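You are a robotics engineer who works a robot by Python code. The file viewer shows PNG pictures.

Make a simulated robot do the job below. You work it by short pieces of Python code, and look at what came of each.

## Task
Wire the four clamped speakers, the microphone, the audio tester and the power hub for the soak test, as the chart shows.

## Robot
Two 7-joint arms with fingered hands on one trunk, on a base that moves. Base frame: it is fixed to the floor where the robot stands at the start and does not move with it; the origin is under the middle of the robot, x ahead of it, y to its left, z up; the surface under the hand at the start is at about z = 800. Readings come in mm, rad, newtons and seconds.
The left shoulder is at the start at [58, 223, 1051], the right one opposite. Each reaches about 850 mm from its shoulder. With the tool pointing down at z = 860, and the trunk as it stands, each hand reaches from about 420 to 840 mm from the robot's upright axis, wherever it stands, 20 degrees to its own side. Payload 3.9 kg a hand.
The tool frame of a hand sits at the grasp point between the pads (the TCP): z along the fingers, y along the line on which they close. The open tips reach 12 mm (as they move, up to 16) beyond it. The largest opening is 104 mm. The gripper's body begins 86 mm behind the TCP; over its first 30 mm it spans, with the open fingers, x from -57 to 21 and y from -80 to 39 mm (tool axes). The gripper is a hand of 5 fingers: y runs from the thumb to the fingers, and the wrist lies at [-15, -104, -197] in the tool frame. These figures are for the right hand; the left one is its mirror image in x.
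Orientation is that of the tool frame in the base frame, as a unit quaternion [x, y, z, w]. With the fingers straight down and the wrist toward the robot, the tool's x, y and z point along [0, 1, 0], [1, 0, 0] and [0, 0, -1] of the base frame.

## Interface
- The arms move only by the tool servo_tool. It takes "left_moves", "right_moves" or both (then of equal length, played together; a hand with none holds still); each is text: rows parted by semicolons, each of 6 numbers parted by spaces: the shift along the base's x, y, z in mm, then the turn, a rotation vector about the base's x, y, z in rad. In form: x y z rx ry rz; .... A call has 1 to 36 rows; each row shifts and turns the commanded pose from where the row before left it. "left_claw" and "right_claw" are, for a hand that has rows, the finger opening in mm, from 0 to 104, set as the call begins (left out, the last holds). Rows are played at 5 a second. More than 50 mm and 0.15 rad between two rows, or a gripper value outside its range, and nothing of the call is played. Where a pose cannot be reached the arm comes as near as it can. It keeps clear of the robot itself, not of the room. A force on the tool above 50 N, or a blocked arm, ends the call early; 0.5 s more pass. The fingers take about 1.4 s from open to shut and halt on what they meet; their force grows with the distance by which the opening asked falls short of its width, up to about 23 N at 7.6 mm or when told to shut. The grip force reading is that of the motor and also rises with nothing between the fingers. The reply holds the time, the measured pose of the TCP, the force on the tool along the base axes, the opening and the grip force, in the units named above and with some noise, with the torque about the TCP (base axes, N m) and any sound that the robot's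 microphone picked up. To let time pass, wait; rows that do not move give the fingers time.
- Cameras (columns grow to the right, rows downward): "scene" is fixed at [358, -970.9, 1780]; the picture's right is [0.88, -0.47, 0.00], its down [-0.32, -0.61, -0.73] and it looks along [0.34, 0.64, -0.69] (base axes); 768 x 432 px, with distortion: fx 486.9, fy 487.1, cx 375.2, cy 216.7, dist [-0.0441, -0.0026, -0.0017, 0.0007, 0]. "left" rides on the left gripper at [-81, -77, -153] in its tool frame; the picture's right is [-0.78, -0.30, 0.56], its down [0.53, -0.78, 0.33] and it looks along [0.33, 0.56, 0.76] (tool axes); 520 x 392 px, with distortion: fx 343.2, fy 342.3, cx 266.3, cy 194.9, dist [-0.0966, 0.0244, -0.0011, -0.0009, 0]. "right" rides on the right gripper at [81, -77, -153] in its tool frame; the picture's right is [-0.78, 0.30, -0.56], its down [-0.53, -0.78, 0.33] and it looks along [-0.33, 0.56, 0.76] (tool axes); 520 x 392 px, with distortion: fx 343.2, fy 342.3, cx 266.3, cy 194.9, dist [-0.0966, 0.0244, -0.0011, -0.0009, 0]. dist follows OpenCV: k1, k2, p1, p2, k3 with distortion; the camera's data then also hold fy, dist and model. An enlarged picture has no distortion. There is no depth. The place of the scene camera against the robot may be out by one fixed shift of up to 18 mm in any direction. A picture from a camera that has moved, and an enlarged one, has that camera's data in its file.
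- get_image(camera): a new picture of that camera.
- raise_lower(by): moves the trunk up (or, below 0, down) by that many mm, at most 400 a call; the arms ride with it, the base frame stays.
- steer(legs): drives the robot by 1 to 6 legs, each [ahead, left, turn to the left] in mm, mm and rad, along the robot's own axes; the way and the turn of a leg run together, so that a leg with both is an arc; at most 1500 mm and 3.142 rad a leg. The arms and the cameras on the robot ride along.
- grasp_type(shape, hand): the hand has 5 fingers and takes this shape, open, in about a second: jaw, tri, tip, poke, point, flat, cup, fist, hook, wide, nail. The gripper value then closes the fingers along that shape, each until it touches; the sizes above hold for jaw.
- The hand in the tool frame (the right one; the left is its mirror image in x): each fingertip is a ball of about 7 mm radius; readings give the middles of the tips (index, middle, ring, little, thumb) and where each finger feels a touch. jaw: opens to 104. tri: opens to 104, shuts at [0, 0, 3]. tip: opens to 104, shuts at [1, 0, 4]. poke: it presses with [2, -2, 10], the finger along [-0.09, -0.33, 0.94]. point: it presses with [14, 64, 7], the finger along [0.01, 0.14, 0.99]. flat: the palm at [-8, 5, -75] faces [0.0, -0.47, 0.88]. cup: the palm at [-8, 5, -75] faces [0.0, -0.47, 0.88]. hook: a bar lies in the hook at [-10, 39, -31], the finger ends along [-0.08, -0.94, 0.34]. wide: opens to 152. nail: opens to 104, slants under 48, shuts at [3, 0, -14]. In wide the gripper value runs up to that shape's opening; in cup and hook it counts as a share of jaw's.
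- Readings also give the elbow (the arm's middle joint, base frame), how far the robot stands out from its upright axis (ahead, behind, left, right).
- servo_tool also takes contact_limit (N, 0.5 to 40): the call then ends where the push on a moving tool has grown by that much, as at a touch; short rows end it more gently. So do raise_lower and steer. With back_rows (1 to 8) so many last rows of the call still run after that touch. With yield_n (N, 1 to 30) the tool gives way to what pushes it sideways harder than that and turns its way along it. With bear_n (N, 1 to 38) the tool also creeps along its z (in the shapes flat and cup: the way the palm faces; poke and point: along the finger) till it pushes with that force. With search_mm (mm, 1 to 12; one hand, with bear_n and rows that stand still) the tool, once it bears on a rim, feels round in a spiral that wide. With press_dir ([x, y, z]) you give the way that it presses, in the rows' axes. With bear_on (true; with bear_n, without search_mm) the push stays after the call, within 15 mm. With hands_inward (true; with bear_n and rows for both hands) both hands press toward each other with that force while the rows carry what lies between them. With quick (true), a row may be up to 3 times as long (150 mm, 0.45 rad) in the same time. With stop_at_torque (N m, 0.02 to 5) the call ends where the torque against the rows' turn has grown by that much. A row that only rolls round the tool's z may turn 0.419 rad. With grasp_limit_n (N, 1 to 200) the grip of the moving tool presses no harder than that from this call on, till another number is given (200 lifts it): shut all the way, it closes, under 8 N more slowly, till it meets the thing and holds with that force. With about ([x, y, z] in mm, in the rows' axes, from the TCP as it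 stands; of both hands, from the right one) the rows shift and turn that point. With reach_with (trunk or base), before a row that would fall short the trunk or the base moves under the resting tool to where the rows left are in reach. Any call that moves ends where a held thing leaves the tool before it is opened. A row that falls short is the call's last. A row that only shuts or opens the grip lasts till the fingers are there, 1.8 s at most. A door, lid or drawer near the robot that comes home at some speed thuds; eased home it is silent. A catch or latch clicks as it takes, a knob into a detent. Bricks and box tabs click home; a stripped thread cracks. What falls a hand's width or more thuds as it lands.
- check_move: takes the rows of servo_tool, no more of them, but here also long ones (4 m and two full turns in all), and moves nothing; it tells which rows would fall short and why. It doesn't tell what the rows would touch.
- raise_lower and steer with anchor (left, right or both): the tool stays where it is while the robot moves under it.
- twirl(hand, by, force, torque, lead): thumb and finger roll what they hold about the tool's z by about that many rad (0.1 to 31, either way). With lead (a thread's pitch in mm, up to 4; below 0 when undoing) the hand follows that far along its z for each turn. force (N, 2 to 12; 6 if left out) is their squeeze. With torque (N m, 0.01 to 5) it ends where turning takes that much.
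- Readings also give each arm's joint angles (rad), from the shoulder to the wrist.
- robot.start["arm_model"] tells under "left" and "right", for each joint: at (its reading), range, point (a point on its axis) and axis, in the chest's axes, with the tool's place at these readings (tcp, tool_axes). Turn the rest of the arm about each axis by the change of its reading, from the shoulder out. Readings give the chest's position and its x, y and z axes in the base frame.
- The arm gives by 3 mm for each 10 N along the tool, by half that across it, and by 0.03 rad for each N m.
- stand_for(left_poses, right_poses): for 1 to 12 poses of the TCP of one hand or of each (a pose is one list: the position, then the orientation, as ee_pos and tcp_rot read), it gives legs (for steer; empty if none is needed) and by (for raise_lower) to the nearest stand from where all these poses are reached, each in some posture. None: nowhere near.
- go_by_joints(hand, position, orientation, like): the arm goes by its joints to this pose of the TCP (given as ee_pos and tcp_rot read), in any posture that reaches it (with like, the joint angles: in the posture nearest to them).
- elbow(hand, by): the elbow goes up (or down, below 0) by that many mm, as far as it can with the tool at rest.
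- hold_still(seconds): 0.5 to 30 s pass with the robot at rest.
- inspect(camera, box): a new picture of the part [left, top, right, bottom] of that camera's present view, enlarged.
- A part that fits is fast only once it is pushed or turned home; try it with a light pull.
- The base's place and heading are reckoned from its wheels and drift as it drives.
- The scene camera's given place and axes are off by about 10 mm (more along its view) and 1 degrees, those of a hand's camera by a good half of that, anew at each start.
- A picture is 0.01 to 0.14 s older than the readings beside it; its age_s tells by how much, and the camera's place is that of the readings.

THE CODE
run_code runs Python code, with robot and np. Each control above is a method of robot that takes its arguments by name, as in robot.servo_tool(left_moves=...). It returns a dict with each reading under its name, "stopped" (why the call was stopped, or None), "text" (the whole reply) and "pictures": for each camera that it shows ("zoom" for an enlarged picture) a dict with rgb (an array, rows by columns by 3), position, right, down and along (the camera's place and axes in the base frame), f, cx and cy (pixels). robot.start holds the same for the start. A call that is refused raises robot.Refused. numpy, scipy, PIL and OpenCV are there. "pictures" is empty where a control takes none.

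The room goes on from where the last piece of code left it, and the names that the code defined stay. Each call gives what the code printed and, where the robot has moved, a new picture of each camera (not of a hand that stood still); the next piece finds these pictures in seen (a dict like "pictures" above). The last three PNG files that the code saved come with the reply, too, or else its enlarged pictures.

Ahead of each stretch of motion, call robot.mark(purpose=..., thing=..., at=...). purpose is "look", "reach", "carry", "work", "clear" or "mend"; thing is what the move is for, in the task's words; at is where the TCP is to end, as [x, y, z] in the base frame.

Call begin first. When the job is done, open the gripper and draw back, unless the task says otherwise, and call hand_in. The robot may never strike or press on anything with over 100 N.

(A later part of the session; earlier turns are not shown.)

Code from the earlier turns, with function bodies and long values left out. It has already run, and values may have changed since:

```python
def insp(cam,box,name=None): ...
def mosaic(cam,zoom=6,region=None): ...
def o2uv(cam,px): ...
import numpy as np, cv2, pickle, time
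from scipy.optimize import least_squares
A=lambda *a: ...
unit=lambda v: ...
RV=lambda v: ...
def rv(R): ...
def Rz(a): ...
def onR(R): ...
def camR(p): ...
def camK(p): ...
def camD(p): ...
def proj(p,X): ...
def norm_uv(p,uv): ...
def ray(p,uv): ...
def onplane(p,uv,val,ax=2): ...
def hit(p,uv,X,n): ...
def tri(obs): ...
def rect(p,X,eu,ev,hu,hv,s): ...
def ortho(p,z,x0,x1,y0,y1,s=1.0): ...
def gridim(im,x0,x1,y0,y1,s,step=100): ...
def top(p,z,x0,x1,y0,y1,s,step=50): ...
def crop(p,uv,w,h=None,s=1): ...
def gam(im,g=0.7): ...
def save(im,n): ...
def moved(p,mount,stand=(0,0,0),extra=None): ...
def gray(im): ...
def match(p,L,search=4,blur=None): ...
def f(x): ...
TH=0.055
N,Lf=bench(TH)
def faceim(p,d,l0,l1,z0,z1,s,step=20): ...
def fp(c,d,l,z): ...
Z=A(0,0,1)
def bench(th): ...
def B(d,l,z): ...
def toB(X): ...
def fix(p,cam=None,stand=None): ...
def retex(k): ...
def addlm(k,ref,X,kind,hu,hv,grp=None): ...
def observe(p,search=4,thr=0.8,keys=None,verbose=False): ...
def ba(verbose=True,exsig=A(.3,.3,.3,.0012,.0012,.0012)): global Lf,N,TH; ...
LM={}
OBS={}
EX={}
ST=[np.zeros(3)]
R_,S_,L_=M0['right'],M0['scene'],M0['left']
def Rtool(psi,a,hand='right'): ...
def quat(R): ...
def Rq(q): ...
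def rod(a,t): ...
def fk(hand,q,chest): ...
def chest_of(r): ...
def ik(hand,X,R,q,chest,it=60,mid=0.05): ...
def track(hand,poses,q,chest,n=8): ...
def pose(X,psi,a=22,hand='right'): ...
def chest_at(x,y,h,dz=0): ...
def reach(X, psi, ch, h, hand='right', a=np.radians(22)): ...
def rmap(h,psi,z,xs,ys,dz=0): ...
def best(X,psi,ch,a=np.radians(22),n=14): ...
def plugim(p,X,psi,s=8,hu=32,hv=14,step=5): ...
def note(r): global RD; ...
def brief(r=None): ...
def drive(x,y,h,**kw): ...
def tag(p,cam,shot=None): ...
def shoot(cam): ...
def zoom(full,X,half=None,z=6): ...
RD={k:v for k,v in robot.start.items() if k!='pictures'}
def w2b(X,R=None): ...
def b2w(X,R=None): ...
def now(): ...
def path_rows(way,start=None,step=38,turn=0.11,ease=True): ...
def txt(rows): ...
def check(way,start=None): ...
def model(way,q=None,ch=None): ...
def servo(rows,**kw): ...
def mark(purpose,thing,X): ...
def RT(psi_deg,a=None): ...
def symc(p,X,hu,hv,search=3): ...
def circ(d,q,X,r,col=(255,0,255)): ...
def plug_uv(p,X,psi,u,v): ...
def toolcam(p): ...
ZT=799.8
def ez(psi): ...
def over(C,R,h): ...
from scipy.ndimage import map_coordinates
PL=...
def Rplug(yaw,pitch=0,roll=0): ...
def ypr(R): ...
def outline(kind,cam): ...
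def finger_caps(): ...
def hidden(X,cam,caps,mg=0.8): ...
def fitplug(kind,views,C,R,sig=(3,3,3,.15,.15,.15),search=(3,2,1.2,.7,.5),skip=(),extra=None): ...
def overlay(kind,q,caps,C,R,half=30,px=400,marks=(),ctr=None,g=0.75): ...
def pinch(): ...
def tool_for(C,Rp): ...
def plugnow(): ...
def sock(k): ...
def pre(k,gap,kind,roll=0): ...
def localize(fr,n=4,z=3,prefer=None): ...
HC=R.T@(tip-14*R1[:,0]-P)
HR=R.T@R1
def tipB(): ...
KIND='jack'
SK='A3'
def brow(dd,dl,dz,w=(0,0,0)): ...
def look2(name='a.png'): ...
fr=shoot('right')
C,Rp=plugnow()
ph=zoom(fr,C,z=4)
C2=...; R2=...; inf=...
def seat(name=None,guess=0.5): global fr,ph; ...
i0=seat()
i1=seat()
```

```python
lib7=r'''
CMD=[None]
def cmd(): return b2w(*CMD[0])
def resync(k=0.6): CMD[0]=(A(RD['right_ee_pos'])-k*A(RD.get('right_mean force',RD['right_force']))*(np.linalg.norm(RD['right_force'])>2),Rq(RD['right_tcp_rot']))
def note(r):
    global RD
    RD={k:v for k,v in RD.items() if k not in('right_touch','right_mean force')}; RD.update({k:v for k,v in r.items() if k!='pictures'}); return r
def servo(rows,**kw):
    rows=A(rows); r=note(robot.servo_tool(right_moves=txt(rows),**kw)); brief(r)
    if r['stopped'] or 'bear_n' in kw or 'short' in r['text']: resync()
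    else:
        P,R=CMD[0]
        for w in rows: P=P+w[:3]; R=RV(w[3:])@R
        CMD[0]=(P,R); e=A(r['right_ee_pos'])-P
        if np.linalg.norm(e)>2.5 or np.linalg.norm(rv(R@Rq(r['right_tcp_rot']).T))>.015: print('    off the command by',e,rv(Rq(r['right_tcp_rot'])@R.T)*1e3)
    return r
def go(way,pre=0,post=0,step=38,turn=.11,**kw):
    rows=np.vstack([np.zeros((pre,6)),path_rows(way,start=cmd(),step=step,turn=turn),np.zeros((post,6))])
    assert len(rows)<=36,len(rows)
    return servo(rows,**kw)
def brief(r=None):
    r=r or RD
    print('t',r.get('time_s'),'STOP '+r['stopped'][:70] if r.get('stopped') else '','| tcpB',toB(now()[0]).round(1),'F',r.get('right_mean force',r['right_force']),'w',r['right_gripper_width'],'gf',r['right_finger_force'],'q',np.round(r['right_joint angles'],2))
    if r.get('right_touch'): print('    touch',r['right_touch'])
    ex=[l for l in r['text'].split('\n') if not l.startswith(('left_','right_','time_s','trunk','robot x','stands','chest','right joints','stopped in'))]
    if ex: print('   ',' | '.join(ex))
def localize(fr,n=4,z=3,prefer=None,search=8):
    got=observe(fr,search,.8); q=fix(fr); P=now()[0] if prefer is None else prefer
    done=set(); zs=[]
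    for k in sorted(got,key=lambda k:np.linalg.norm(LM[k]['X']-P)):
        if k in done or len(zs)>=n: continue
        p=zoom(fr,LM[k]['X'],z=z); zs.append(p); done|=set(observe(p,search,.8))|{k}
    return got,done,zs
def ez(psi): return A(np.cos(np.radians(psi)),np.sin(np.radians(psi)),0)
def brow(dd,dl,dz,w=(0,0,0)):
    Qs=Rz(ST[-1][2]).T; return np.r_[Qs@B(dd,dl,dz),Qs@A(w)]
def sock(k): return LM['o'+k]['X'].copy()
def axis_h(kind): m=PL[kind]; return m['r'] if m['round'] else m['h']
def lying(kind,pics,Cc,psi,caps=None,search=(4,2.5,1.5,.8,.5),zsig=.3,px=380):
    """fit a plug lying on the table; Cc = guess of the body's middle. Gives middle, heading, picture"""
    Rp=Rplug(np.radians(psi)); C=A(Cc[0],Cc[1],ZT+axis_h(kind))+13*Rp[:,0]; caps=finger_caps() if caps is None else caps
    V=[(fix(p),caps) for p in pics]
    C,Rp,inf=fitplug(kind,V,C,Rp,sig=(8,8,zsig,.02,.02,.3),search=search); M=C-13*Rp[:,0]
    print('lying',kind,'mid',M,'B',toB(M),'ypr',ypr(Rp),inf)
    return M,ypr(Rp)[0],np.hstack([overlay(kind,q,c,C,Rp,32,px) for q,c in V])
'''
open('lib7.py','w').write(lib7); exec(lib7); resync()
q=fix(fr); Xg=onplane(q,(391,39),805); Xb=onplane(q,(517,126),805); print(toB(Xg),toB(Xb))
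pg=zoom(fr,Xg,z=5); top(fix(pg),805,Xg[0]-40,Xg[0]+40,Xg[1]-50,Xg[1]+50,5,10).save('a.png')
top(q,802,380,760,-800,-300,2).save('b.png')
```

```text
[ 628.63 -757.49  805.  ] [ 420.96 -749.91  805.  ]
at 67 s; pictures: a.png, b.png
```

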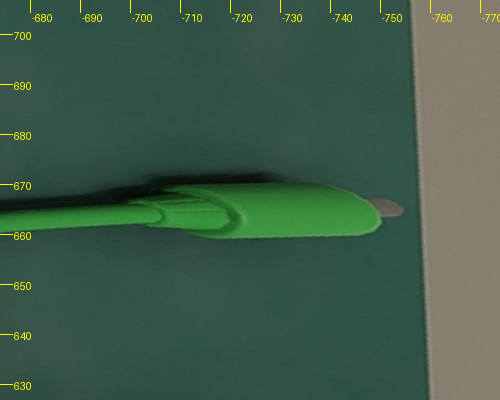

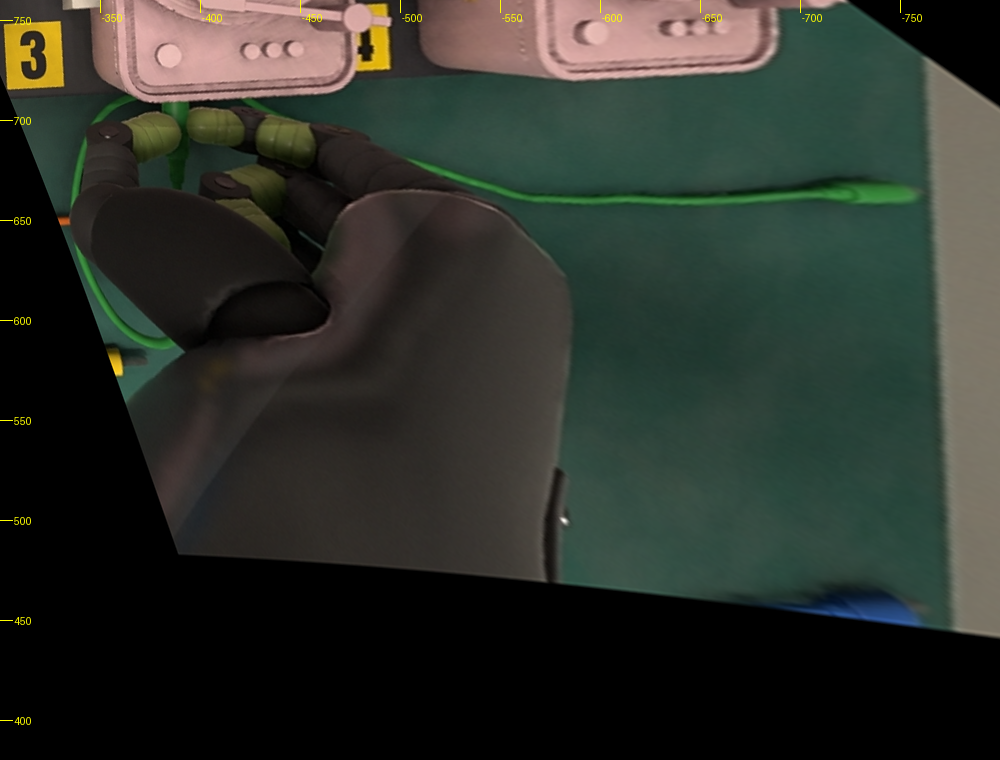

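```python
TILT=np.radians(20); PIN=A(2.7,-0.5,-15)
def over(C,R,h): return A(C[0],C[1],ZT+10+h)-R@PIN     # TCP with the nails h above the table
M,psi,im=lying('jack',[pg],A(664.7,-728,0),-88.5,caps=[])
Cg=M-ez(psi)*2; R=RT(psi); P0,R0=cmd()
way=[(P0+B(1,0,8),R0),(P0+B(-15,-15,45),R0),(B(620,-560,890),RT(-40)),(over(Cg,R,50),R),(over(Cg,R,14),R)]
t=check(way+[(over(Cg,R,-2),R)],cmd()); print(t); o=model(way)
save(im,'a.png')
```

```text
lying jack mid [ 664.9  -729.65  804.73] B [ 626.27 -763.07  804.73] ypr [-88.07   0.18   0.11] {'sd': array([0.15, 0.76, 0.3 , 1.14, 0.47, 0.3 ]), 'n': array([107]), 'med': 0.88}
every row is in reach
right fingertips at the last pose, as now bent (base frame): [[654.0, -739.0, 805.0], [662.0, -712.0, 844.0], [662.0, -693.0, 846.0], [664.0, -680.0, 845.0], [672.0, -736.0, 807.0]]
   [ 708. -371.  839.] [ 1.48  0.59 -1.99  1.32 -1.95  1.64 -0.21] err 0.0 margin 0.37 elbow [ 539. -527. 1169.]
   [ 693. -387.  876.] [ 1.58  0.67 -2.02  1.49 -1.9   1.69 -0.17] err 0.0 margin 0.32 elbow [ 539. -553. 1198.]
   [ 648. -527.  890.] [ 1.61  0.94 -2.04  1.57 -1.67  1.83  0.39] err 0.0 margin 0.18 elbow [ 518. -639. 1203.]
   [ 664. -730.  845.] [ 1.3   1.08 -1.82  0.8  -1.49  1.81  0.29] err 0.0 margin 0.20 elbow [ 490. -684. 1154.]
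   [ 664. -730.  809.] [ 1.18  1.01 -1.76  0.68 -1.49  1.76  0.25] err 0.0 margin 0.25 elbow [ 494. -666. 1129.]
at 67 s; pictures: scene, a.png
```

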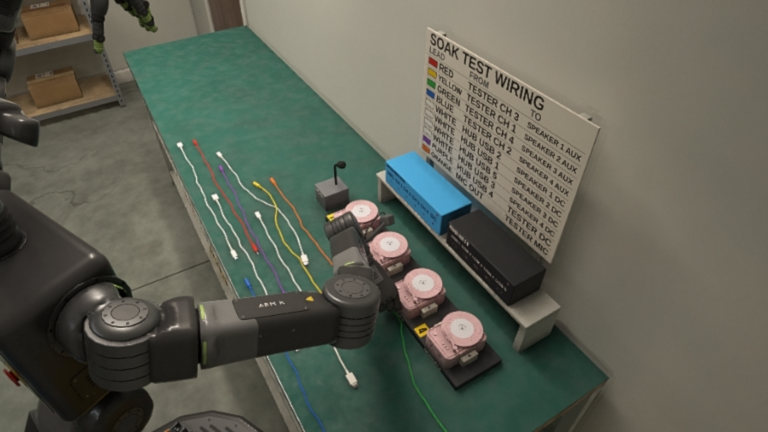

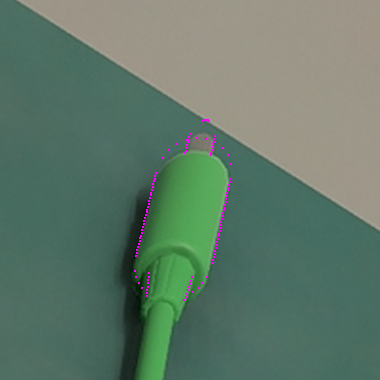

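```python
Cg=A(664.9,-725.5,0)-ez(psi)*2
mark('clear','green plug in speaker 3 AUX',P0+B(-15,-15,45))
r=servo([brow(1.2,0,0),np.zeros(6),brow(0,0,5),brow(-2,0,12)],right_claw=22)
mark('reach','green lead, right plug',over(Cg,R,0))
r=go([(P0+B(-20,-25,50),Rz(-.1)@R0),(B(620,-560,885),RT(-45)),(over(Cg,R,45),R),(over(Cg,R,12),R)],post=1)
fr=shoot('right'); ph=zoom(fr,Cg+A(0,0,805),z=3.5)
M,psi,im=lying('jack',[ph],Cg+ez(psi)*2,psi)
sf=shoot('scene'); ps=zoom(sf,B(650,-400,820),z=3); save(im,'a.png'); save(gam(ps['rgb']),'b.png')
```

```text
t 68.4  | tcpB [ 685.6 -409.4  847.7] F [-0.3, 0.5, 0.0] w 23.3 gf 0.0 q [ 1.28  0.65 -1.61  1.36 -2.19  1.83 -0.3 ]
t 72.3  | tcpB [ 623.1 -760.7  807.5] F [-0.7, 0.3, 0.0] w 21.5 gf 0.0 q [ 1.26  1.01 -1.96  0.71 -1.37  1.71  0.25]
    off the command by [-2.82 -1.3   0.72] [8.05 2.22 5.89]
lying jack mid [ 663.42 -727.02  804.61] B [ 624.92 -760.36  804.61] ypr [-88.84   0.35  -0.01] {'sd': array([0.13, 0.09, 0.28, 1.15, 1.05, 0.48]), 'n': array([108]), 'med': 0.49}
at 72 s; pictures: scene, right, a.png, b.png
```

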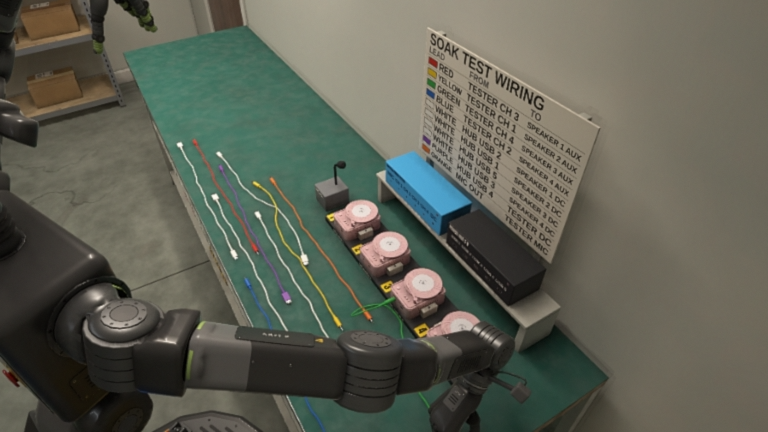

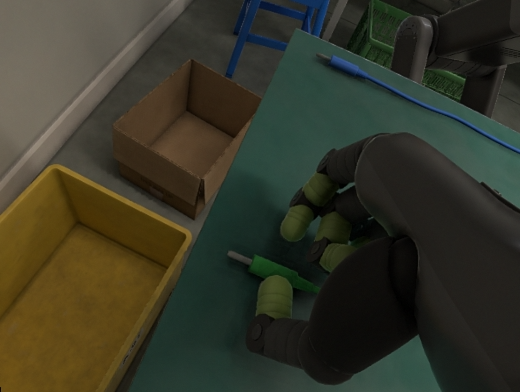

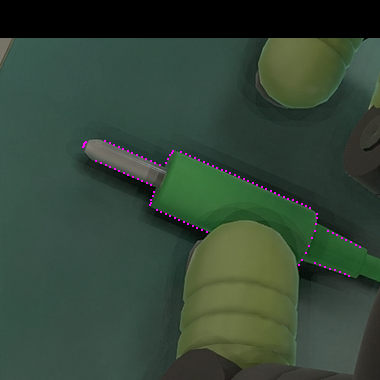

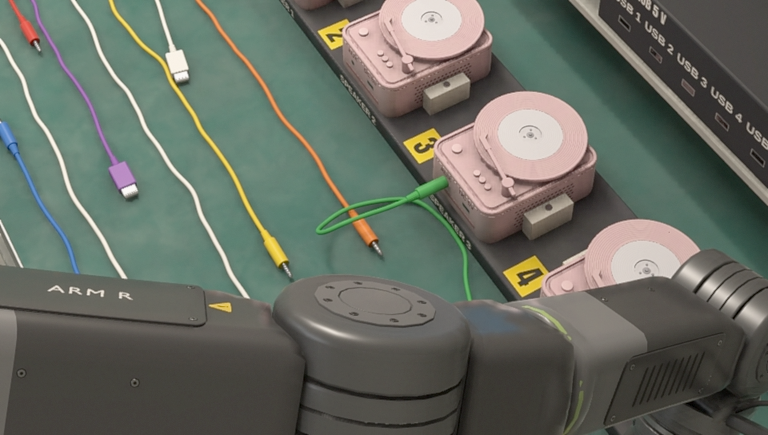

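```python
def pinch_down(M,psi,back=2.0,yoff=0.0,n0=5):
    R=RT(psi); Cg=A(M)-ez(psi)*back+R[:,1]*yoff; Pn,Rn=now(); T=over(Cg,R,3); Qs=Rz(ST[-1][2]).T
    d=Qs@(T-Pn); w=Qs@rv(R@Rn.T); n=max(2,int(np.ceil(np.linalg.norm(w)/.08)),int(np.ceil(np.linalg.norm(d)/7)))
    rows=np.tile(np.r_[d,w]/n,(n,1)); rows[:,:2]=0; rows[:max(1,n-1),:2]=d[:2]/max(1,n-1)
    r=servo(np.vstack([rows,np.zeros((n0,6))]),bear_n=3,press_dir=[0,0,-1])
    Pn,Rn=now(); print('    pinch off target',Rn.T@(Pn+Rn@PIN-A(Cg[0],Cg[1],ZT+10)))
def shut():
    r=servo(np.zeros((1,6)),right_claw=0,grasp_limit_n=5,bear_n=3,press_dir=[0,0,-1]); print('   ',r['right_fingertips'][0],r['right_fingertips'][4])
pinch_down(M,psi); shut()
fr=shoot('right'); ph=zoom(fr,now()[0]+now()[1]@PIN,z=4); save(gam(ph['rgb']),'a.png')
```

```text
t 74.1  | tcpB [ 624.7 -762.3  793.4] F [-0.1, -0.04, 1.46] w 22.1 gf 0.0 q [ 1.21  0.96 -1.95  0.61 -1.35  1.7   0.23]
    touch [[-2.8, 19.5, -8.3], None, None, None, [-1.8, -21.7, -7.5]]
    pinch off target [ 0.65 -0.35  1.73]
t 74.9  | tcpB [ 624.9 -762.2  793.1] F [-0.2, 0.0, 3.0] w 11.6 gf 0.1 q [ 1.21  0.96 -1.95  0.61 -1.35  1.7   0.23]
    touch [[-1.5, 13.1, -8.1], None, None, None, [-1.9, -16.0, -7.3]]
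    [4.0, 12.0, -13.1] [3.3, -13.8, -15.8]
at 75 s; pictures: scene, right, a.png
```

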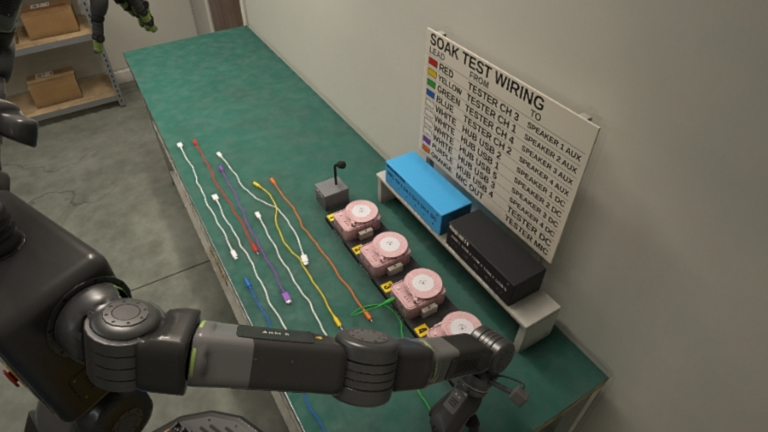

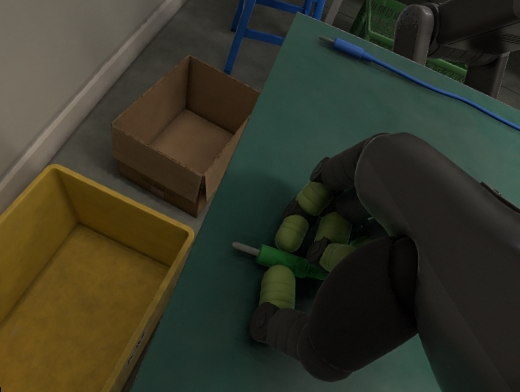

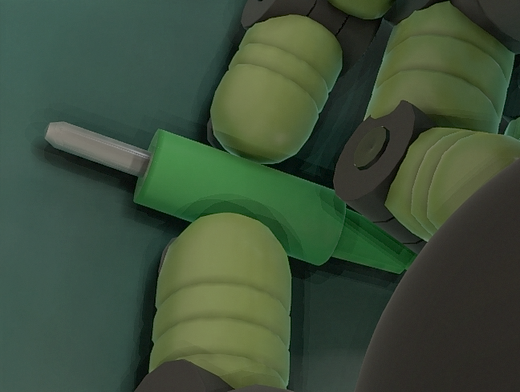

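```python
r=robot.get_image(camera='right'); print(r.keys()); print(r['text'][:1500])
save(np.zeros((8,8,3),np.uint8),'a.png')
```

```text
dict_keys(['stopped', 'text', 'taken', 'pictures'])
taken
at 75 s; pictures: a.png
```

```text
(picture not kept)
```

```python
r=servo(np.zeros((3,6)),right_claw=0,grasp_limit_n=5,bear_n=3,press_dir=[0,0,-1]); print(r['right_fingertips'])
assert r['right_finger_force']>3.5
mark('carry','green lead, plug to tester CH 4',sock('CH4')-N*40)
r=servo([[0,0,5,0,0,0],[0,0,8,0,0,0],[0,0,8,0,0,0]]); 
r=servo([[0,0,8,0,0,0],[0,0,8,0,0,0]],right_claw=0,grasp_limit_n=14); print(r['right_fingertips'])
def inhand(kind,psi=None):
    global HC,HR,fr,ph,KIND
    KIND=kind; P,R=now(); fr=shoot('right'); ph=zoom(fr,P+R@A(8,-2,-8),z=3.6); q=fix(ph); caps=finger_caps()
    ft=A(RD['right_fingertips']); ym=(ft[0,1]+ft[4,1])/2
    Rp=R@Rtool(0,TILT).T; C=P+R@A(3,ym,-8)+Rp[:,0]*15
    ex=lambda C,Rp: [((R.T@(C-14*Rp[:,0]-P))[1]-ym-.8)/.8]
    C1,R1,inf=fitplug(kind,[(q,caps)],C,Rp,sig=(5,3,3,.01 if PL[kind]['round'] else .08,.12,.2),search=(4,3,2,1.2,.7,.5),extra=ex)
    HC=R.T@(C1-P); HR=R.T@R1; print('in hand',HC,'mid',R.T@(C1-13*R1[:,0]-P),'ypr vs nominal',ypr(Rtool(0,TILT)@HR),inf)
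    return overlay(kind,q,caps,C1,R1,28,450)
save(inhand('jack'),'a.png')
```

```text
t 76.1  | tcpB [ 624.5 -762.2  793.1] F [-0.29, -0.17, 2.73] w 5.1 gf 4.9 q [ 1.21  0.96 -1.95  0.61 -1.35  1.7   0.23]
    touch [[1.9, 4.2, -12.0], None, None, None, [2.6, -7.1, -12.5]]
[[3.4, 7.7, -13.7], [-8.6, -3.2, -55.0], [-24.0, -7.1, -62.1], [-36.5, -7.1, -67.4], [3.3, -12.3, -15.7]]
t 77.6  | tcpB [ 624.6 -760.9  813.4] F [0.8, 0.0, -0.2] w 4.7 gf 2.6 q [ 1.27  1.01 -1.95  0.71 -1.37  1.72  0.27]
    touch [[3.2, 3.1, -12.5], None, None, None, [1.0, -6.4, -12.6]]
t 78.5  | tcpB [ 625.1 -761.2  831.3] F [0.2, 0.4, 1.1] w 4.3 gf 6.5 q [ 1.32  1.05 -1.95  0.77 -1.39  1.75  0.3 ]
    touch [[3.3, 2.2, -11.0], None, None, None, [4.8, -6.8, -12.0]]
    off the command by [0.33 1.   2.84] [ 1.9  -1.38  0.24]
[[4.1, 6.3, -15.0], [-8.6, -2.6, -57.8], [-24.8, -3.9, -64.9], [-36.9, -5.0, -69.5], [3.1, -12.0, -15.8]]
in hand [12.42 -0.67 -2.79] mid [ 1.34 -1.22 -9.58] ypr vs nominal [ -2.44 -11.49  -0.25] {'sd': array([0.33, 0.1 , 0.73, 0.58, 1.21, 0.57]), 'n': array([74]), 'med': 0.49}
at 79 s; pictures: scene, right, a.png
```

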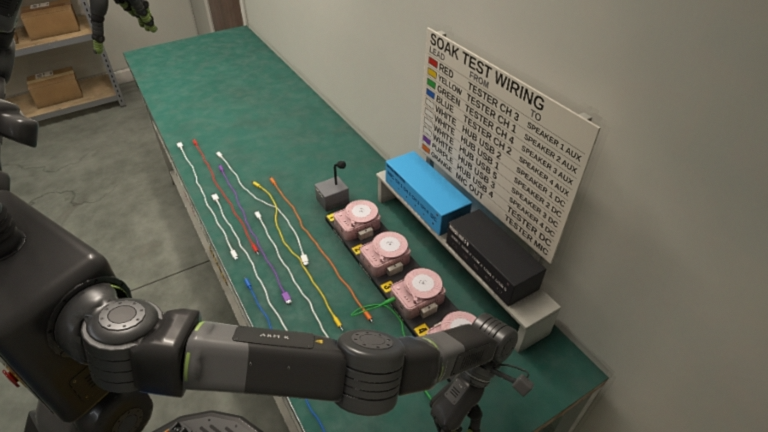

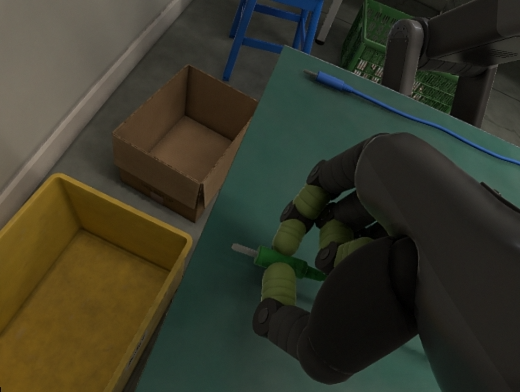

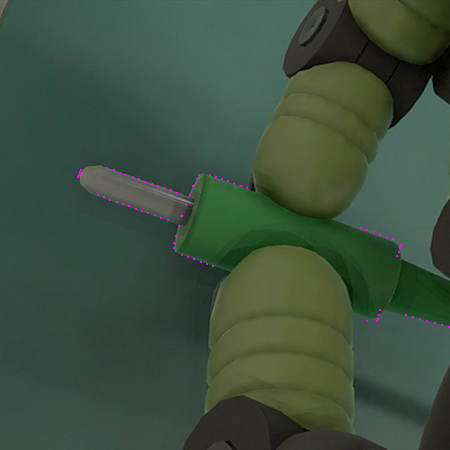

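```python
print(RD['robot x, y, heading'],ST[-1],b2w(A(RD['robot x, y, heading'][:2]+[0])))
bx,by,bh=RD['robot x, y, heading']; ch=chest_of(RD); CHL=(Rz(-bh)@(ch[0]-A(bx,by,0)),Rz(-bh)@ch[1]); print(CHL[0])
def chestW(x,y,h): return Rz(h)@CHL[0]+A(x,y,0),Rz(h)@CHL[1]
QM=A(1.5,0.8,-1.9,1.6,-1.8,1.7,0.0)
def marg(stand,X,psi,a=20):
    ch=chestW(*stand); mid=A(stand[0]+520,stand[1]-150,900)
    o=track('right',[(mid,RT(0,a)),(A(X)+A(0,0,50),RT(psi/2,a)),(A(X),RT(psi,a))],QM,ch,n=3)[-1]
    return o[2] if o[1]<2 else -1
def sockpose(k): return sock(k)-N*20-Z*5
jobs={'CH4':(sockpose('CH4'),3,30),'orL':((619,237,793),93),'OUT':(sockpose('OUT'),3),'orR':((652,-364,793),-87),'MIC':(sockpose('MIC'),3),'yL':((570,244,793),113),'A2':(sockpose('A2'),3),'yR':((582,-350,793),-88),'CH1':(sockpose('CH1'),3),'W2L':((531,107,793),92),'D4':(sockpose('D4'),3),'W2R':((547,-495,793),-88),'U3':(sockpose('U3'),3),'W3L':((438,248,793),92),'puL':((491,383,793),90)}
print('            ',' '.join('%5s'%k for k in jobs))
for h in (0.35,0.5,0.65):
    for y in (-160,-110,-60,-10):
        st_=(78-0.053*y,y,h); print('%4d %4d %.2f'%st_,' '.join('%5.2f'%marg(st_,*v) for v in jobs.values()))
save(np.zeros((8,8,3),np.uint8),'a.png')
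```

```text
[91.9, -324.2, 0.503] [-4.15  0.29  0.01] [  91.41 -322.85    0.  ]
[ -25.12   -4.78 1209.4 ]
               CH4   orL   OUT   orR   MIC    yL    A2    yR   CH1   W2L    D4   W2R    U3   W3L   puL
  86 -160 0.35  0.09 -1.00 -1.00  0.14 -1.00 -1.00  0.41  0.27 -1.00  0.30  0.47  0.30  0.43 -1.00 -1.00
  83 -110 0.35  0.51 -1.00 -1.00  0.17 -1.00  0.19  0.42  0.27 -1.00  0.22  0.46  0.30  0.39  0.07 -1.00
  81  -60 0.35  0.65  0.28 -1.00  0.18 -1.00  0.39  0.44  0.27 -1.00  0.14  0.48  0.30  0.20  0.21 -1.00
  78  -10 0.35  0.66  0.38  0.30  0.10 -1.00  0.36  0.46  0.27 -1.00  0.06  0.53  0.31 -1.00  0.26 -1.00
  86 -160 0.50  0.55 -1.00 -1.00  0.23 -1.00  0.20  0.37  0.32 -1.00  0.27  0.45  0.33  0.65  0.06 -1.00
  83 -110 0.50  0.57  0.31 -1.00  0.24 -1.00  0.42  0.38  0.31 -1.00  0.19  0.47  0.34  0.71  0.21 -1.00
  81  -60 0.50  0.60  0.40  0.37  0.24 -1.00  0.35  0.39  0.31  0.20  0.10  0.50  0.35  0.70  0.32 -1.00
  78  -10 0.50  0.61  0.31  0.37  0.25  0.32  0.26  0.42  0.30  0.53  0.01  0.56  0.37  0.56  0.26  0.13
  86 -160 0.65  0.49 -1.00 -1.00  0.28 -1.00  0.45  0.34  0.35 -1.00  0.24  0.50  0.42  0.60  0.22 -1.00
  83 -110 0.65  0.51  0.44  0.34  0.28 -1.00  0.36  0.34  0.35  0.45  0.15  0.53  0.45  0.65  0.36 -1.00
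  81  -60 0.65  0.54  0.34  0.34  0.29  0.45  0.26  0.36  0.35  0.45  0.06  0.58  0.50  0.66  0.33 -1.00
  78  -10 0.65  0.55  0.25  0.35  0.30  0.46  0.18  0.40  0.36  0.47 -1.00  0.65  0.54  0.69  0.26  0.32
at 79 s; pictures: a.png
```

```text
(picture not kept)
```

```python
src=open('lib7.py').read()+r'''
def drive(x,y,h,**kw):
    """to the world place x, y, heading h"""
    b0=A(RD['robot x, y, heading']); Xb=w2b(A(x,y,0)); dh=h-ST[-1][2]-b0[2]
    d=Rz(-b0[2]-dh/2)@A(Xb[0]-b0[0],Xb[1]-b0[1],0)/np.sinc(dh/2/np.pi)
    r=note(robot.steer(legs=[[float(d[0]),float(d[1]),float(dh)]],**kw)); ST.append(ST[-1].copy()); b1=A(r['robot x, y, heading'])
    CMD[0]=(A(r['right_ee_pos']),Rq(r['right_tcp_rot'])); print('base',b1,r['stopped']); brief(r); return r
'''
open('lib7.py','w').write(src); _c=CMD[0]; exec(src); CMD[0]=_c
way=[(B(570,-740,870),RT(-75)),(B(470,-620,890),RT(-30))]
print(check(way,cmd()))
r=go(way,step=32)
r=drive(82,-75,0.65)
sf=shoot('scene'); ps=zoom(sf,B(600,-380,830),z=3); save(gam(ps['rgb']),'a.png')
```

```text
every row is in reach
right fingertips at the last pose, as now bent (base frame): [[494.0, -605.0, 905.0], [477.0, -584.0, 943.0], [462.0, -573.0, 943.0], [452.0, -565.0, 944.0], [503.0, -588.0, 906.0]]
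t 81.6  | tcpB [ 469.5 -617.9  890.2] F [-0.6, 0.1, -1.1] w 2.8 gf 6.0 q [ 1.55  1.32 -2.06  2.26 -1.89  1.9   0.61]
    touch [[1.6, 2.2, -10.2], None, None, None, [3.0, -7.1, -11.7]]
base [ 82.8  -79.6    0.64] None
t 83.9  | tcpB [ 509.2 -312.   890.5] F [-0.4, -0.6, 0.0] w 2.8 gf 6.5 q [ 1.55  1.32 -2.06  2.26 -1.89  1.9   0.6 ]
    touch [[2.0, 2.2, -10.7], None, None, None, [2.9, -6.5, -11.6]]
at 84 s; pictures: scene, right, left, a.png
```

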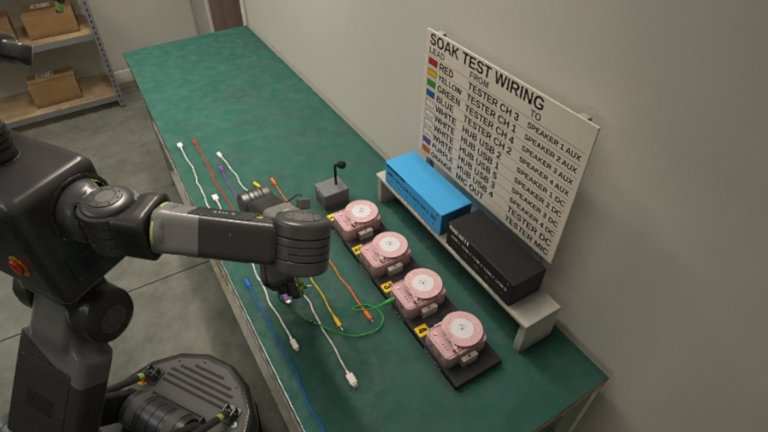

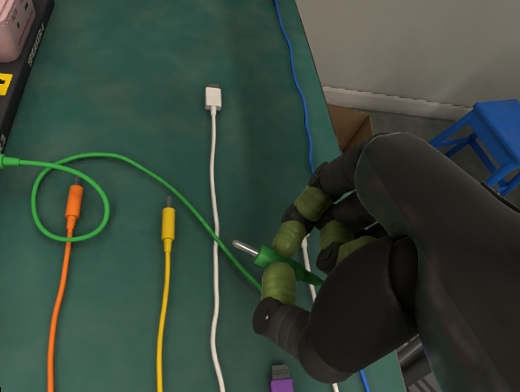

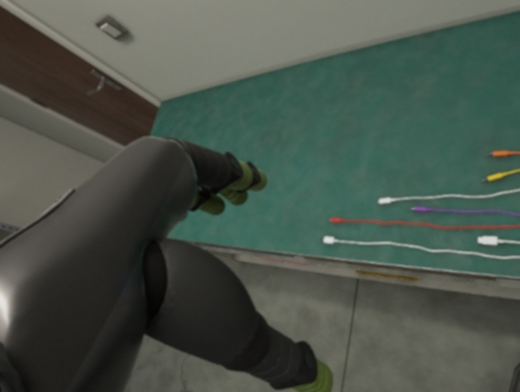

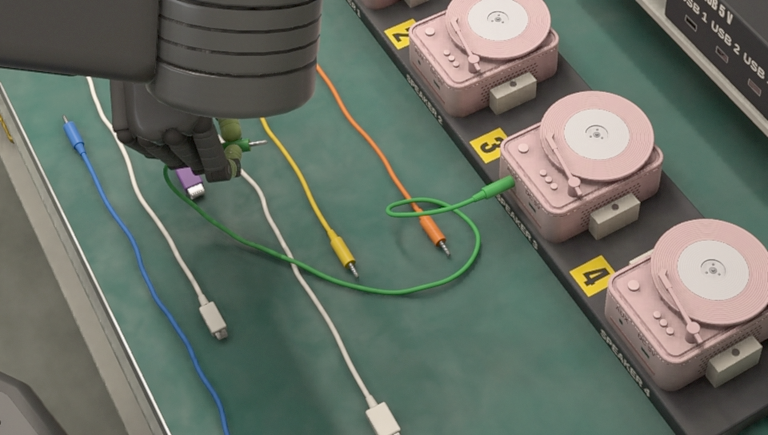

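```python
im=inhand('jack'); SK='CH4'
def tool_for(C,Rp): 
    Rt=Rp@HR.T; return A(C)-Rt@HC,Rt
T=pre(SK,20,'jack')
way=[tool_for(B(600,-285,960),Rplug(-.15)),tool_for(B(760,-272,945),Rplug(TH)),tool_for(sock(SK)-N*50,Rplug(TH)),T]
print(check(way+[pre(SK,-16,'jack')],cmd()))
mark('carry','green lead, plug to tester CH 4',T[0])
r=go(way,step=32,post=2,right_claw=0,grasp_limit_n=14); print(r['right_elbow'])
def aim(name='a.png',usescene=True,search=8,zs=6):
    global fr,ph,ps,HC,HR,sf
    fr=shoot('right'); got,done,_=localize(fr,3,search=search); st=ba(False)
    if search>8: got,done,_=localize(fr,3); st=ba(False)
    print('landmarks',sorted(done),st[fr['shot']],'ex',(EX[fr['shot']]*[1,1,1,1e3,1e3,1e3]).round(1),'st',ST[-1]*[1,1,1e3])
    C,Rp=plugnow(); ph=zoom(fr,C+N*2,z=3.2); sf=shoot('scene'); ps=zoom(sf,C+N*8,z=zs); caps=finger_caps(); P,R=now()
    ft=A(RD['right_fingertips']); ym=(ft[0,1]+ft[4,1])/2
    ex=lambda C,Rp: [((R.T@(C-14*Rp[:,0]-P))[1]-ym-.8)/1.2]
    rs=.01 if PL[KIND]['round'] else .08
    C1,R1,inf=fitplug(KIND,[(fix(ph),caps)],C,Rp,sig=(3,3,3,rs,.1,.1),extra=ex)
    print(' hand only: tip',toB(C1+R1[:,0]*PL[KIND]['pl'])-toB(sock(SK)),'ypr',ypr(Rz(-TH)@R1),inf)
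    if usescene:
        C1,R1,inf=fitplug(KIND,[(fix(ph),caps),(fix(ps),caps)],C1,R1,sig=(3,3,3,rs,.1,.1),search=(2,1.2,.8,.6))
        print(' both:      tip',toB(C1+R1[:,0]*PL[KIND]['pl'])-toB(sock(SK)),'ypr',ypr(Rz(-TH)@R1),inf)
    HC=R.T@(C1-P); HR=R.T@R1; print(' in hand',HC,ypr(Rtool(0,TILT)@HR),'cmd-meas',toB(cmd()[0]-P))
    save(np.hstack([overlay(KIND,fix(ph),caps,C1,R1,34,480,[sock(SK)],ctr=C1+N*2),overlay(KIND,fix(ps),caps,C1,R1,26,480,[sock(SK)],ctr=C1+8*N,g=.6)]),name)
aim(search=16)
```

```text
in hand [17.46 -3.2  -0.41] mid [ 4.67 -1.63 -2.08] ypr vs nominal [ 7.12 12.46 -0.78] {'sd': array([0.29, 0.61, 1.51, 0.58, 2.2 , 1.  ]), 'n': array([43]), 'med': 0.99}
every row is in reach
right fingertips at the last pose, as now bent (base frame): [[872.0, -246.0, 936.0], [855.0, -235.0, 980.0], [838.0, -230.0, 985.0], [825.0, -229.0, 988.0], [872.0, -227.0, 938.0]]
t 87.4  | tcpB [ 818.7 -274.1  922.5] F [0.04, -0.23, 0.03] w 3.7 gf 6.5 q [ 1.58  0.83 -1.95  0.87 -1.88  1.66 -0.74]
    touch [[0.6, 1.6, -10.2], None, None, None, [1.7, -7.5, -12.0]]
    off the command by [-1.75 -1.64 -1.36] [2.47 0.83 1.95]
[554.9, -288.5, 1199.1]
Traceback (most recent call last):
  File "code57", line 26, in <module>
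    aim(search=16)
    ~~~^^^^^^^^^^^
  File "code57", line 14, in aim
    print('landmarks',sorted(done),st[fr['shot']],'ex',(EX[fr['shot']]*[1,1,1,1e3,1e3,1e3]).round(1),'st',ST[-1]*[1,1,1e3])
                                   ~~^^^^^^^^^^^^
KeyError: 'r34'
at 87 s; pictures: scene, right, 335_zoom.png
```

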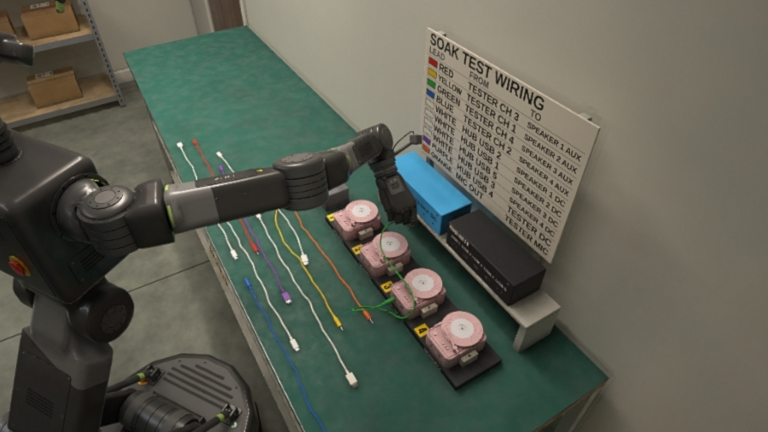

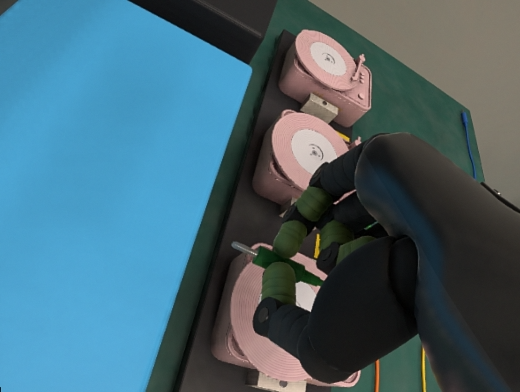

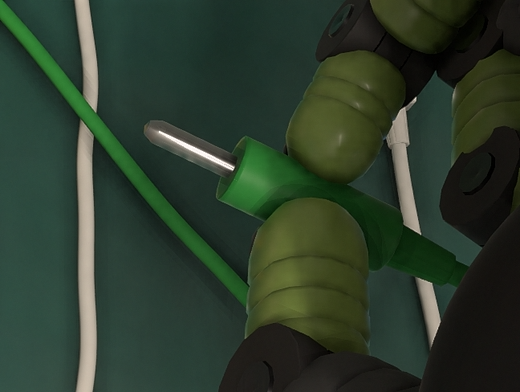

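```python
fr=shoot('right'); sf=shoot('scene'); C,Rp=plugnow(); ph=zoom(fr,C,z=4); ps=zoom(sf,C+N*8); ps2=zoom(sf,B(690,-380,850),z=4)
save(np.hstack([gam(ph['rgb']),gam(crop(ps,proj(fix(ps),C+N*8),196,196,2),.6)]),'a.png'); save(gam(ps2['rgb']),'b.png')
q=fix(fr)
for k in ('sp2','sp3','sp4'): print(k,proj(q,LM[k]['X']),match(q,LM[k],16))
```

```text
sp2 [287.66 314.56] (None, 0)
sp3 [312.34 153.11] (array([312.42, 151.35]), 0.252937376499176)
sp4 [325.82  58.22] (array([326.67,  58.03]), 0.7094416618347168)
at 87 s; pictures: a.png, b.png
```

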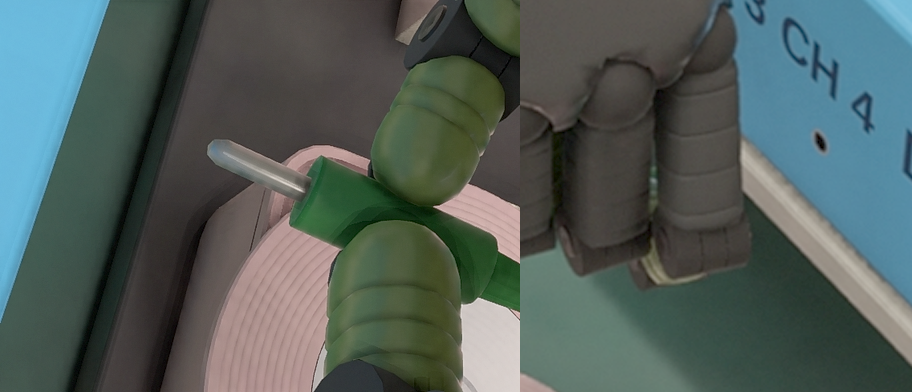

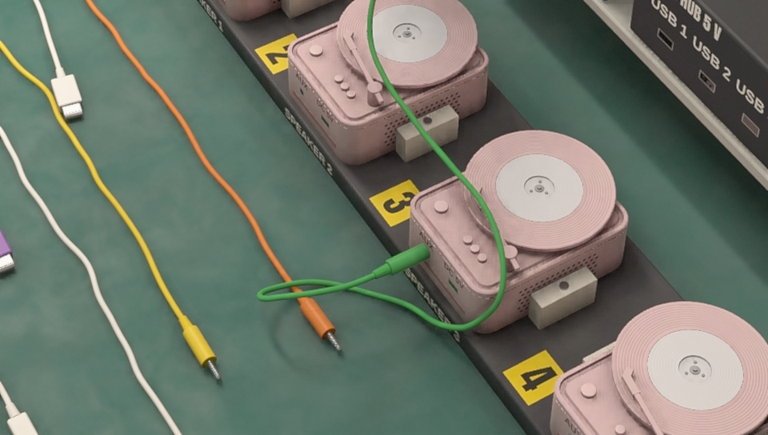

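```python
r=servo(np.zeros((3,6)),right_claw=0,grasp_limit_n=15); print(r['right_fingertips'])
fr=shoot('right'); C,Rp=plugnow(); ph=zoom(fr,C,z=4); P,R=now(); q=fix(ph); caps=finger_caps(); ims=[]
for p0 in (-10,0,12):
    Rp=R@Rtool(0,TILT).T@Rplug(0,np.radians(p0)); C=P+R@A(2,-2.3,-7.5)+Rp[:,0]*14
    C1,R1,inf=fitplug('jack',[(q,caps)],C,Rp,sig=(5,3,3,.01,.2,.2),search=(3,2,1.2,.7,.5,.4))
    print(R.T@(C1-P),R.T@(C1-13*R1[:,0]-P),ypr(Rtool(0,TILT)@R.T@R1),ypr(R1),inf); ims.append(overlay('jack',q,caps,C1,R1,28,480,g=.55))
save(np.hstack(ims),'a.png')
```

```text
t 88.1  | tcpB [ 818.8 -274.1  922.5] F [-0.39, -0.18, -0.12] w 3.7 gf 6.2 q [ 1.58  0.83 -1.95  0.87 -1.88  1.66 -0.74]
    touch [[0.9, 1.9, -10.1], None, None, None, [1.9, -7.1, -13.0]]
    off the command by [-1.65 -1.64 -1.36] [ 2.6   0.81 -0.04]
[[3.8, 7.2, -14.1], [-7.9, -1.9, -58.6], [-25.7, -4.3, -65.6], [-37.2, -4.6, -70.7], [3.1, -12.0, -15.8]]
[13.07 -0.4  -2.04] [ 1.8  -1.99 -8.33] [-7.12 -9.08 -1.18] [-11.78 -21.41  -3.49] {'sd': array([0.28, 0.34, 0.73, 0.58, 1.2 , 0.54]), 'n': array([76]), 'med': 0.69}
[13.16 -0.49 -2.23] [ 1.87 -2.06 -8.47] [-7.01 -8.85 -0.54] [-11.66 -21.18  -2.83] {'sd': array([0.28, 0.34, 0.73, 0.58, 1.18, 0.55]), 'n': array([76]), 'med': 0.66}
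[13.83 -1.51 -4.37] [ 1.21 -1.54 -7.49] [-0.16  6.11  0.02] [-4.21 -6.4  -0.63] {'sd': array([0.29, 0.44, 0.95, 0.58, 2.45, 1.12]), 'n': array([82]), 'med': 0.44}
at 88 s; pictures: scene, a.png
```

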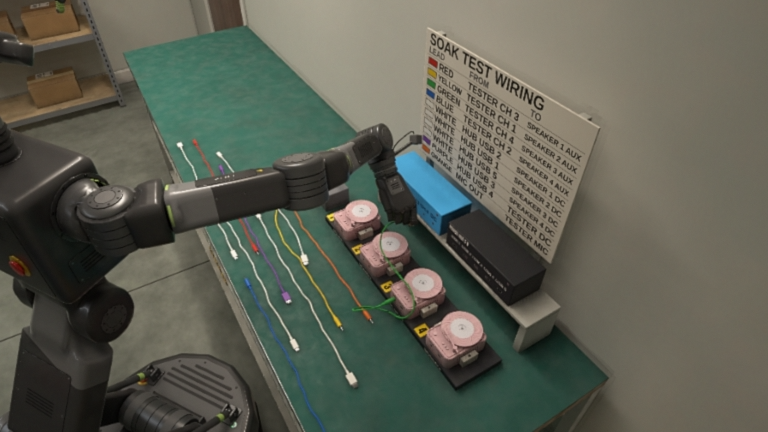

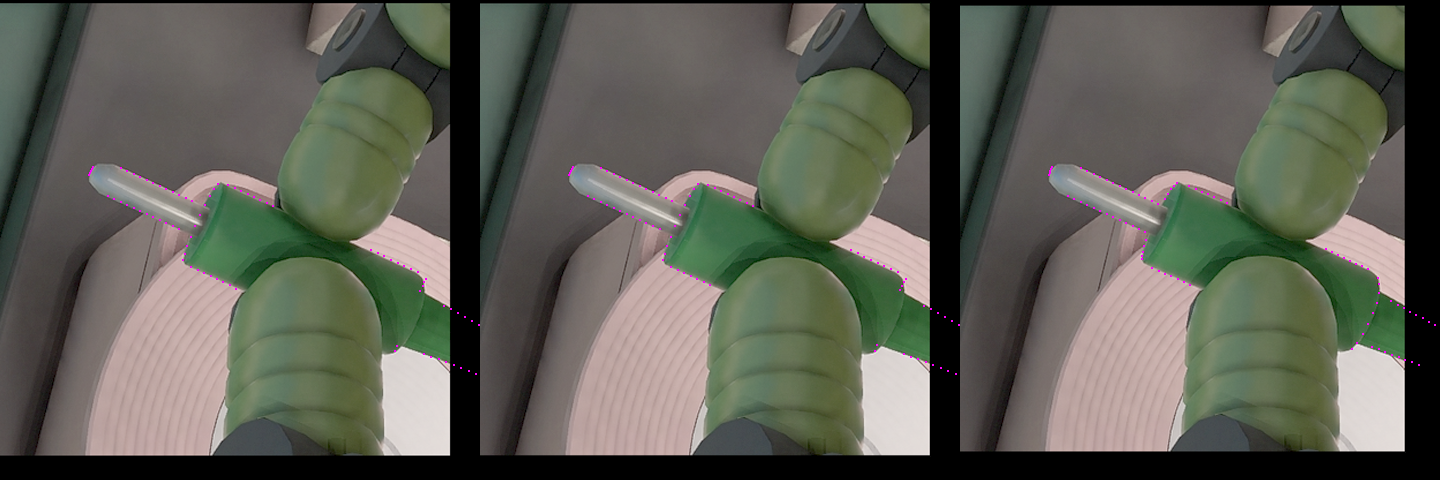

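```python
lib8=r'''
RDISC=[None]
def disc(p,X,r0=None,se=5):
    q=fix(p); X=A(X); r0=r0 or RDISC[0]
    if (q['position']-X)[2]/np.linalg.norm(q['position']-X)<.3: return None
    th=np.linspace(0,2*np.pi,90,endpoint=False); e=np.stack([np.cos(th),np.sin(th),0*th],1); im=p['rgb'].astype(np.float32)
    for s_ in (se,2):
        rr=np.arange(r0-s_-1.5,r0+s_+1.5,.1); u=proj(q,X+e[:,None]*rr[None,:,None]); h,w=im.shape[:2]
        ok=((u[...,0]>1)&(u[...,0]<w-2)&(u[...,1]>1)&(u[...,1]<h-2)).all(1)
        c=np.stack([map_coordinates(im[...,k],[u[...,1],u[...,0]],order=1,mode='nearest') for k in range(3)],-1)
        red=(c[...,0]-c[...,1])/(c[...,0]+c[...,1]+1); lum=c.mean(-1); pts=[]
        for i in np.where(ok)[0]:
            a,b=red[i,:12].mean(),red[i,-12:].mean()
            if b-a<.035 or b-a>.2 or abs(a)>.05 or lum[i].min()<.6*lum[i].max() or lum[i].min()<50: continue
            f=np.clip((red[i]-a)/(b-a),-.3,1.3); pts.append(X+e[i]*(rr[-1]-f.sum()*.1+.05))
        if len(pts)<32: return None
        pts=A(pts)[:,:2]
        s=least_squares(lambda x:np.r_[np.linalg.norm(pts-x[:2],axis=1)-x[2],(x[2]-r0)*(1 if RDISC[0] else 0)],np.r_[X[:2],r0],loss='cauchy',f_scale=.25)
        X=A(s.x[0],s.x[1],X[2])
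    good=(np.abs(s.fun[:-1])<.5).sum()
    return (X,s.x[2],good) if good>=30 else None
_observe0=observe if observe.__name__=='observe' else _observe0
def observe2(p,search=4,thr=0.8,keys=None,verbose=False):
    got=_observe0(p,search,thr,[k for k in (keys or LM) if not k.startswith('dsc')]); q=fix(p)
    for k in LM:
        if k.startswith('dsc'):
            o=disc(p,LM[k]['X'],se=min(search,9))
            if o is None: continue
            dist=np.linalg.norm(q['position']-o[0]); s=np.hypot(0.2/p['f'],0.1/dist)*np.sqrt(90/o[2]); old=OBS.get((p['shot'],k))
            if old is None or s<=old['s']*1.01: OBS[(p['shot'],k)]=dict(cam=p['cam'],n=norm_uv(p,proj(q,o[0])),s=s)
            got.append(k)
    if verbose: print(p['shot'],got)
    return got
observe=observe2
def edgescore(kind,q,caps,C,R):
    im=cv2.GaussianBlur(np.sqrt(q['rgb'].astype(np.float32)+4)*16,(0,0),1.0)
    P,T,K=outline(kind,R.T@(q['position']-C)); X=C+P@R.T; ok=~hidden(X,q['position'],caps); X,T,K=X[ok],T[ok],K[ok]
    u=proj(q,X); t=proj(q,X+.1*T@R.T)-u; t/=np.linalg.norm(t,axis=1)[:,None]; n=np.stack([t[:,1],-t[:,0]],1)
    g=lambda v:np.stack([map_coordinates(im[...,c],[v[:,1],v[:,0]],order=1,mode='nearest') for c in range(3)],-1)
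    e=np.linalg.norm(g(u+n*.8)-g(u-n*.8),axis=1)
    return float(np.mean(np.sqrt(np.minimum(e,40))))
def fitbest(kind,views,C,R,pitches=(-9,-3,3,9),**kw):
    out=[]
    for p0 in pitches:
        Rp=R@Rplug(0,np.radians(p0)); C0=C-13*R[:,0]+13*Rp[:,0]
        try: C1,R1,inf=fitplug(kind,views,C0,Rp,**kw)
        except Exception as e: continue
        inf['score']=round(edgescore(kind,views[0][0],views[0][1],C1,R1),2); out.append((C1,R1,inf))
    out.sort(key=lambda o:-o[2]['score'])
    print('   starts (pitch,score,med):',[(round(float(ypr(o[1])[1]),1),o[2]['score'],o[2]['med']) for o in out])
    return out[0]
'''
open('lib8.py','w').write(lib8); exec(lib8)
res=[disc(R_,LM['sp%d'%i]['X'],21.,6) for i in range(1,5)]; print([(toB(o[0]),round(o[1],2),o[2]) if o else None for o in res])
save(np.hstack([rect(fix(p_),LM['sp2']['X'],-Lf,-N,65,50,4)[0] for p_ in (R_,S_)]),'a.png')
```

```text
[None, None, None, None]
at 88 s; pictures: a.png
```

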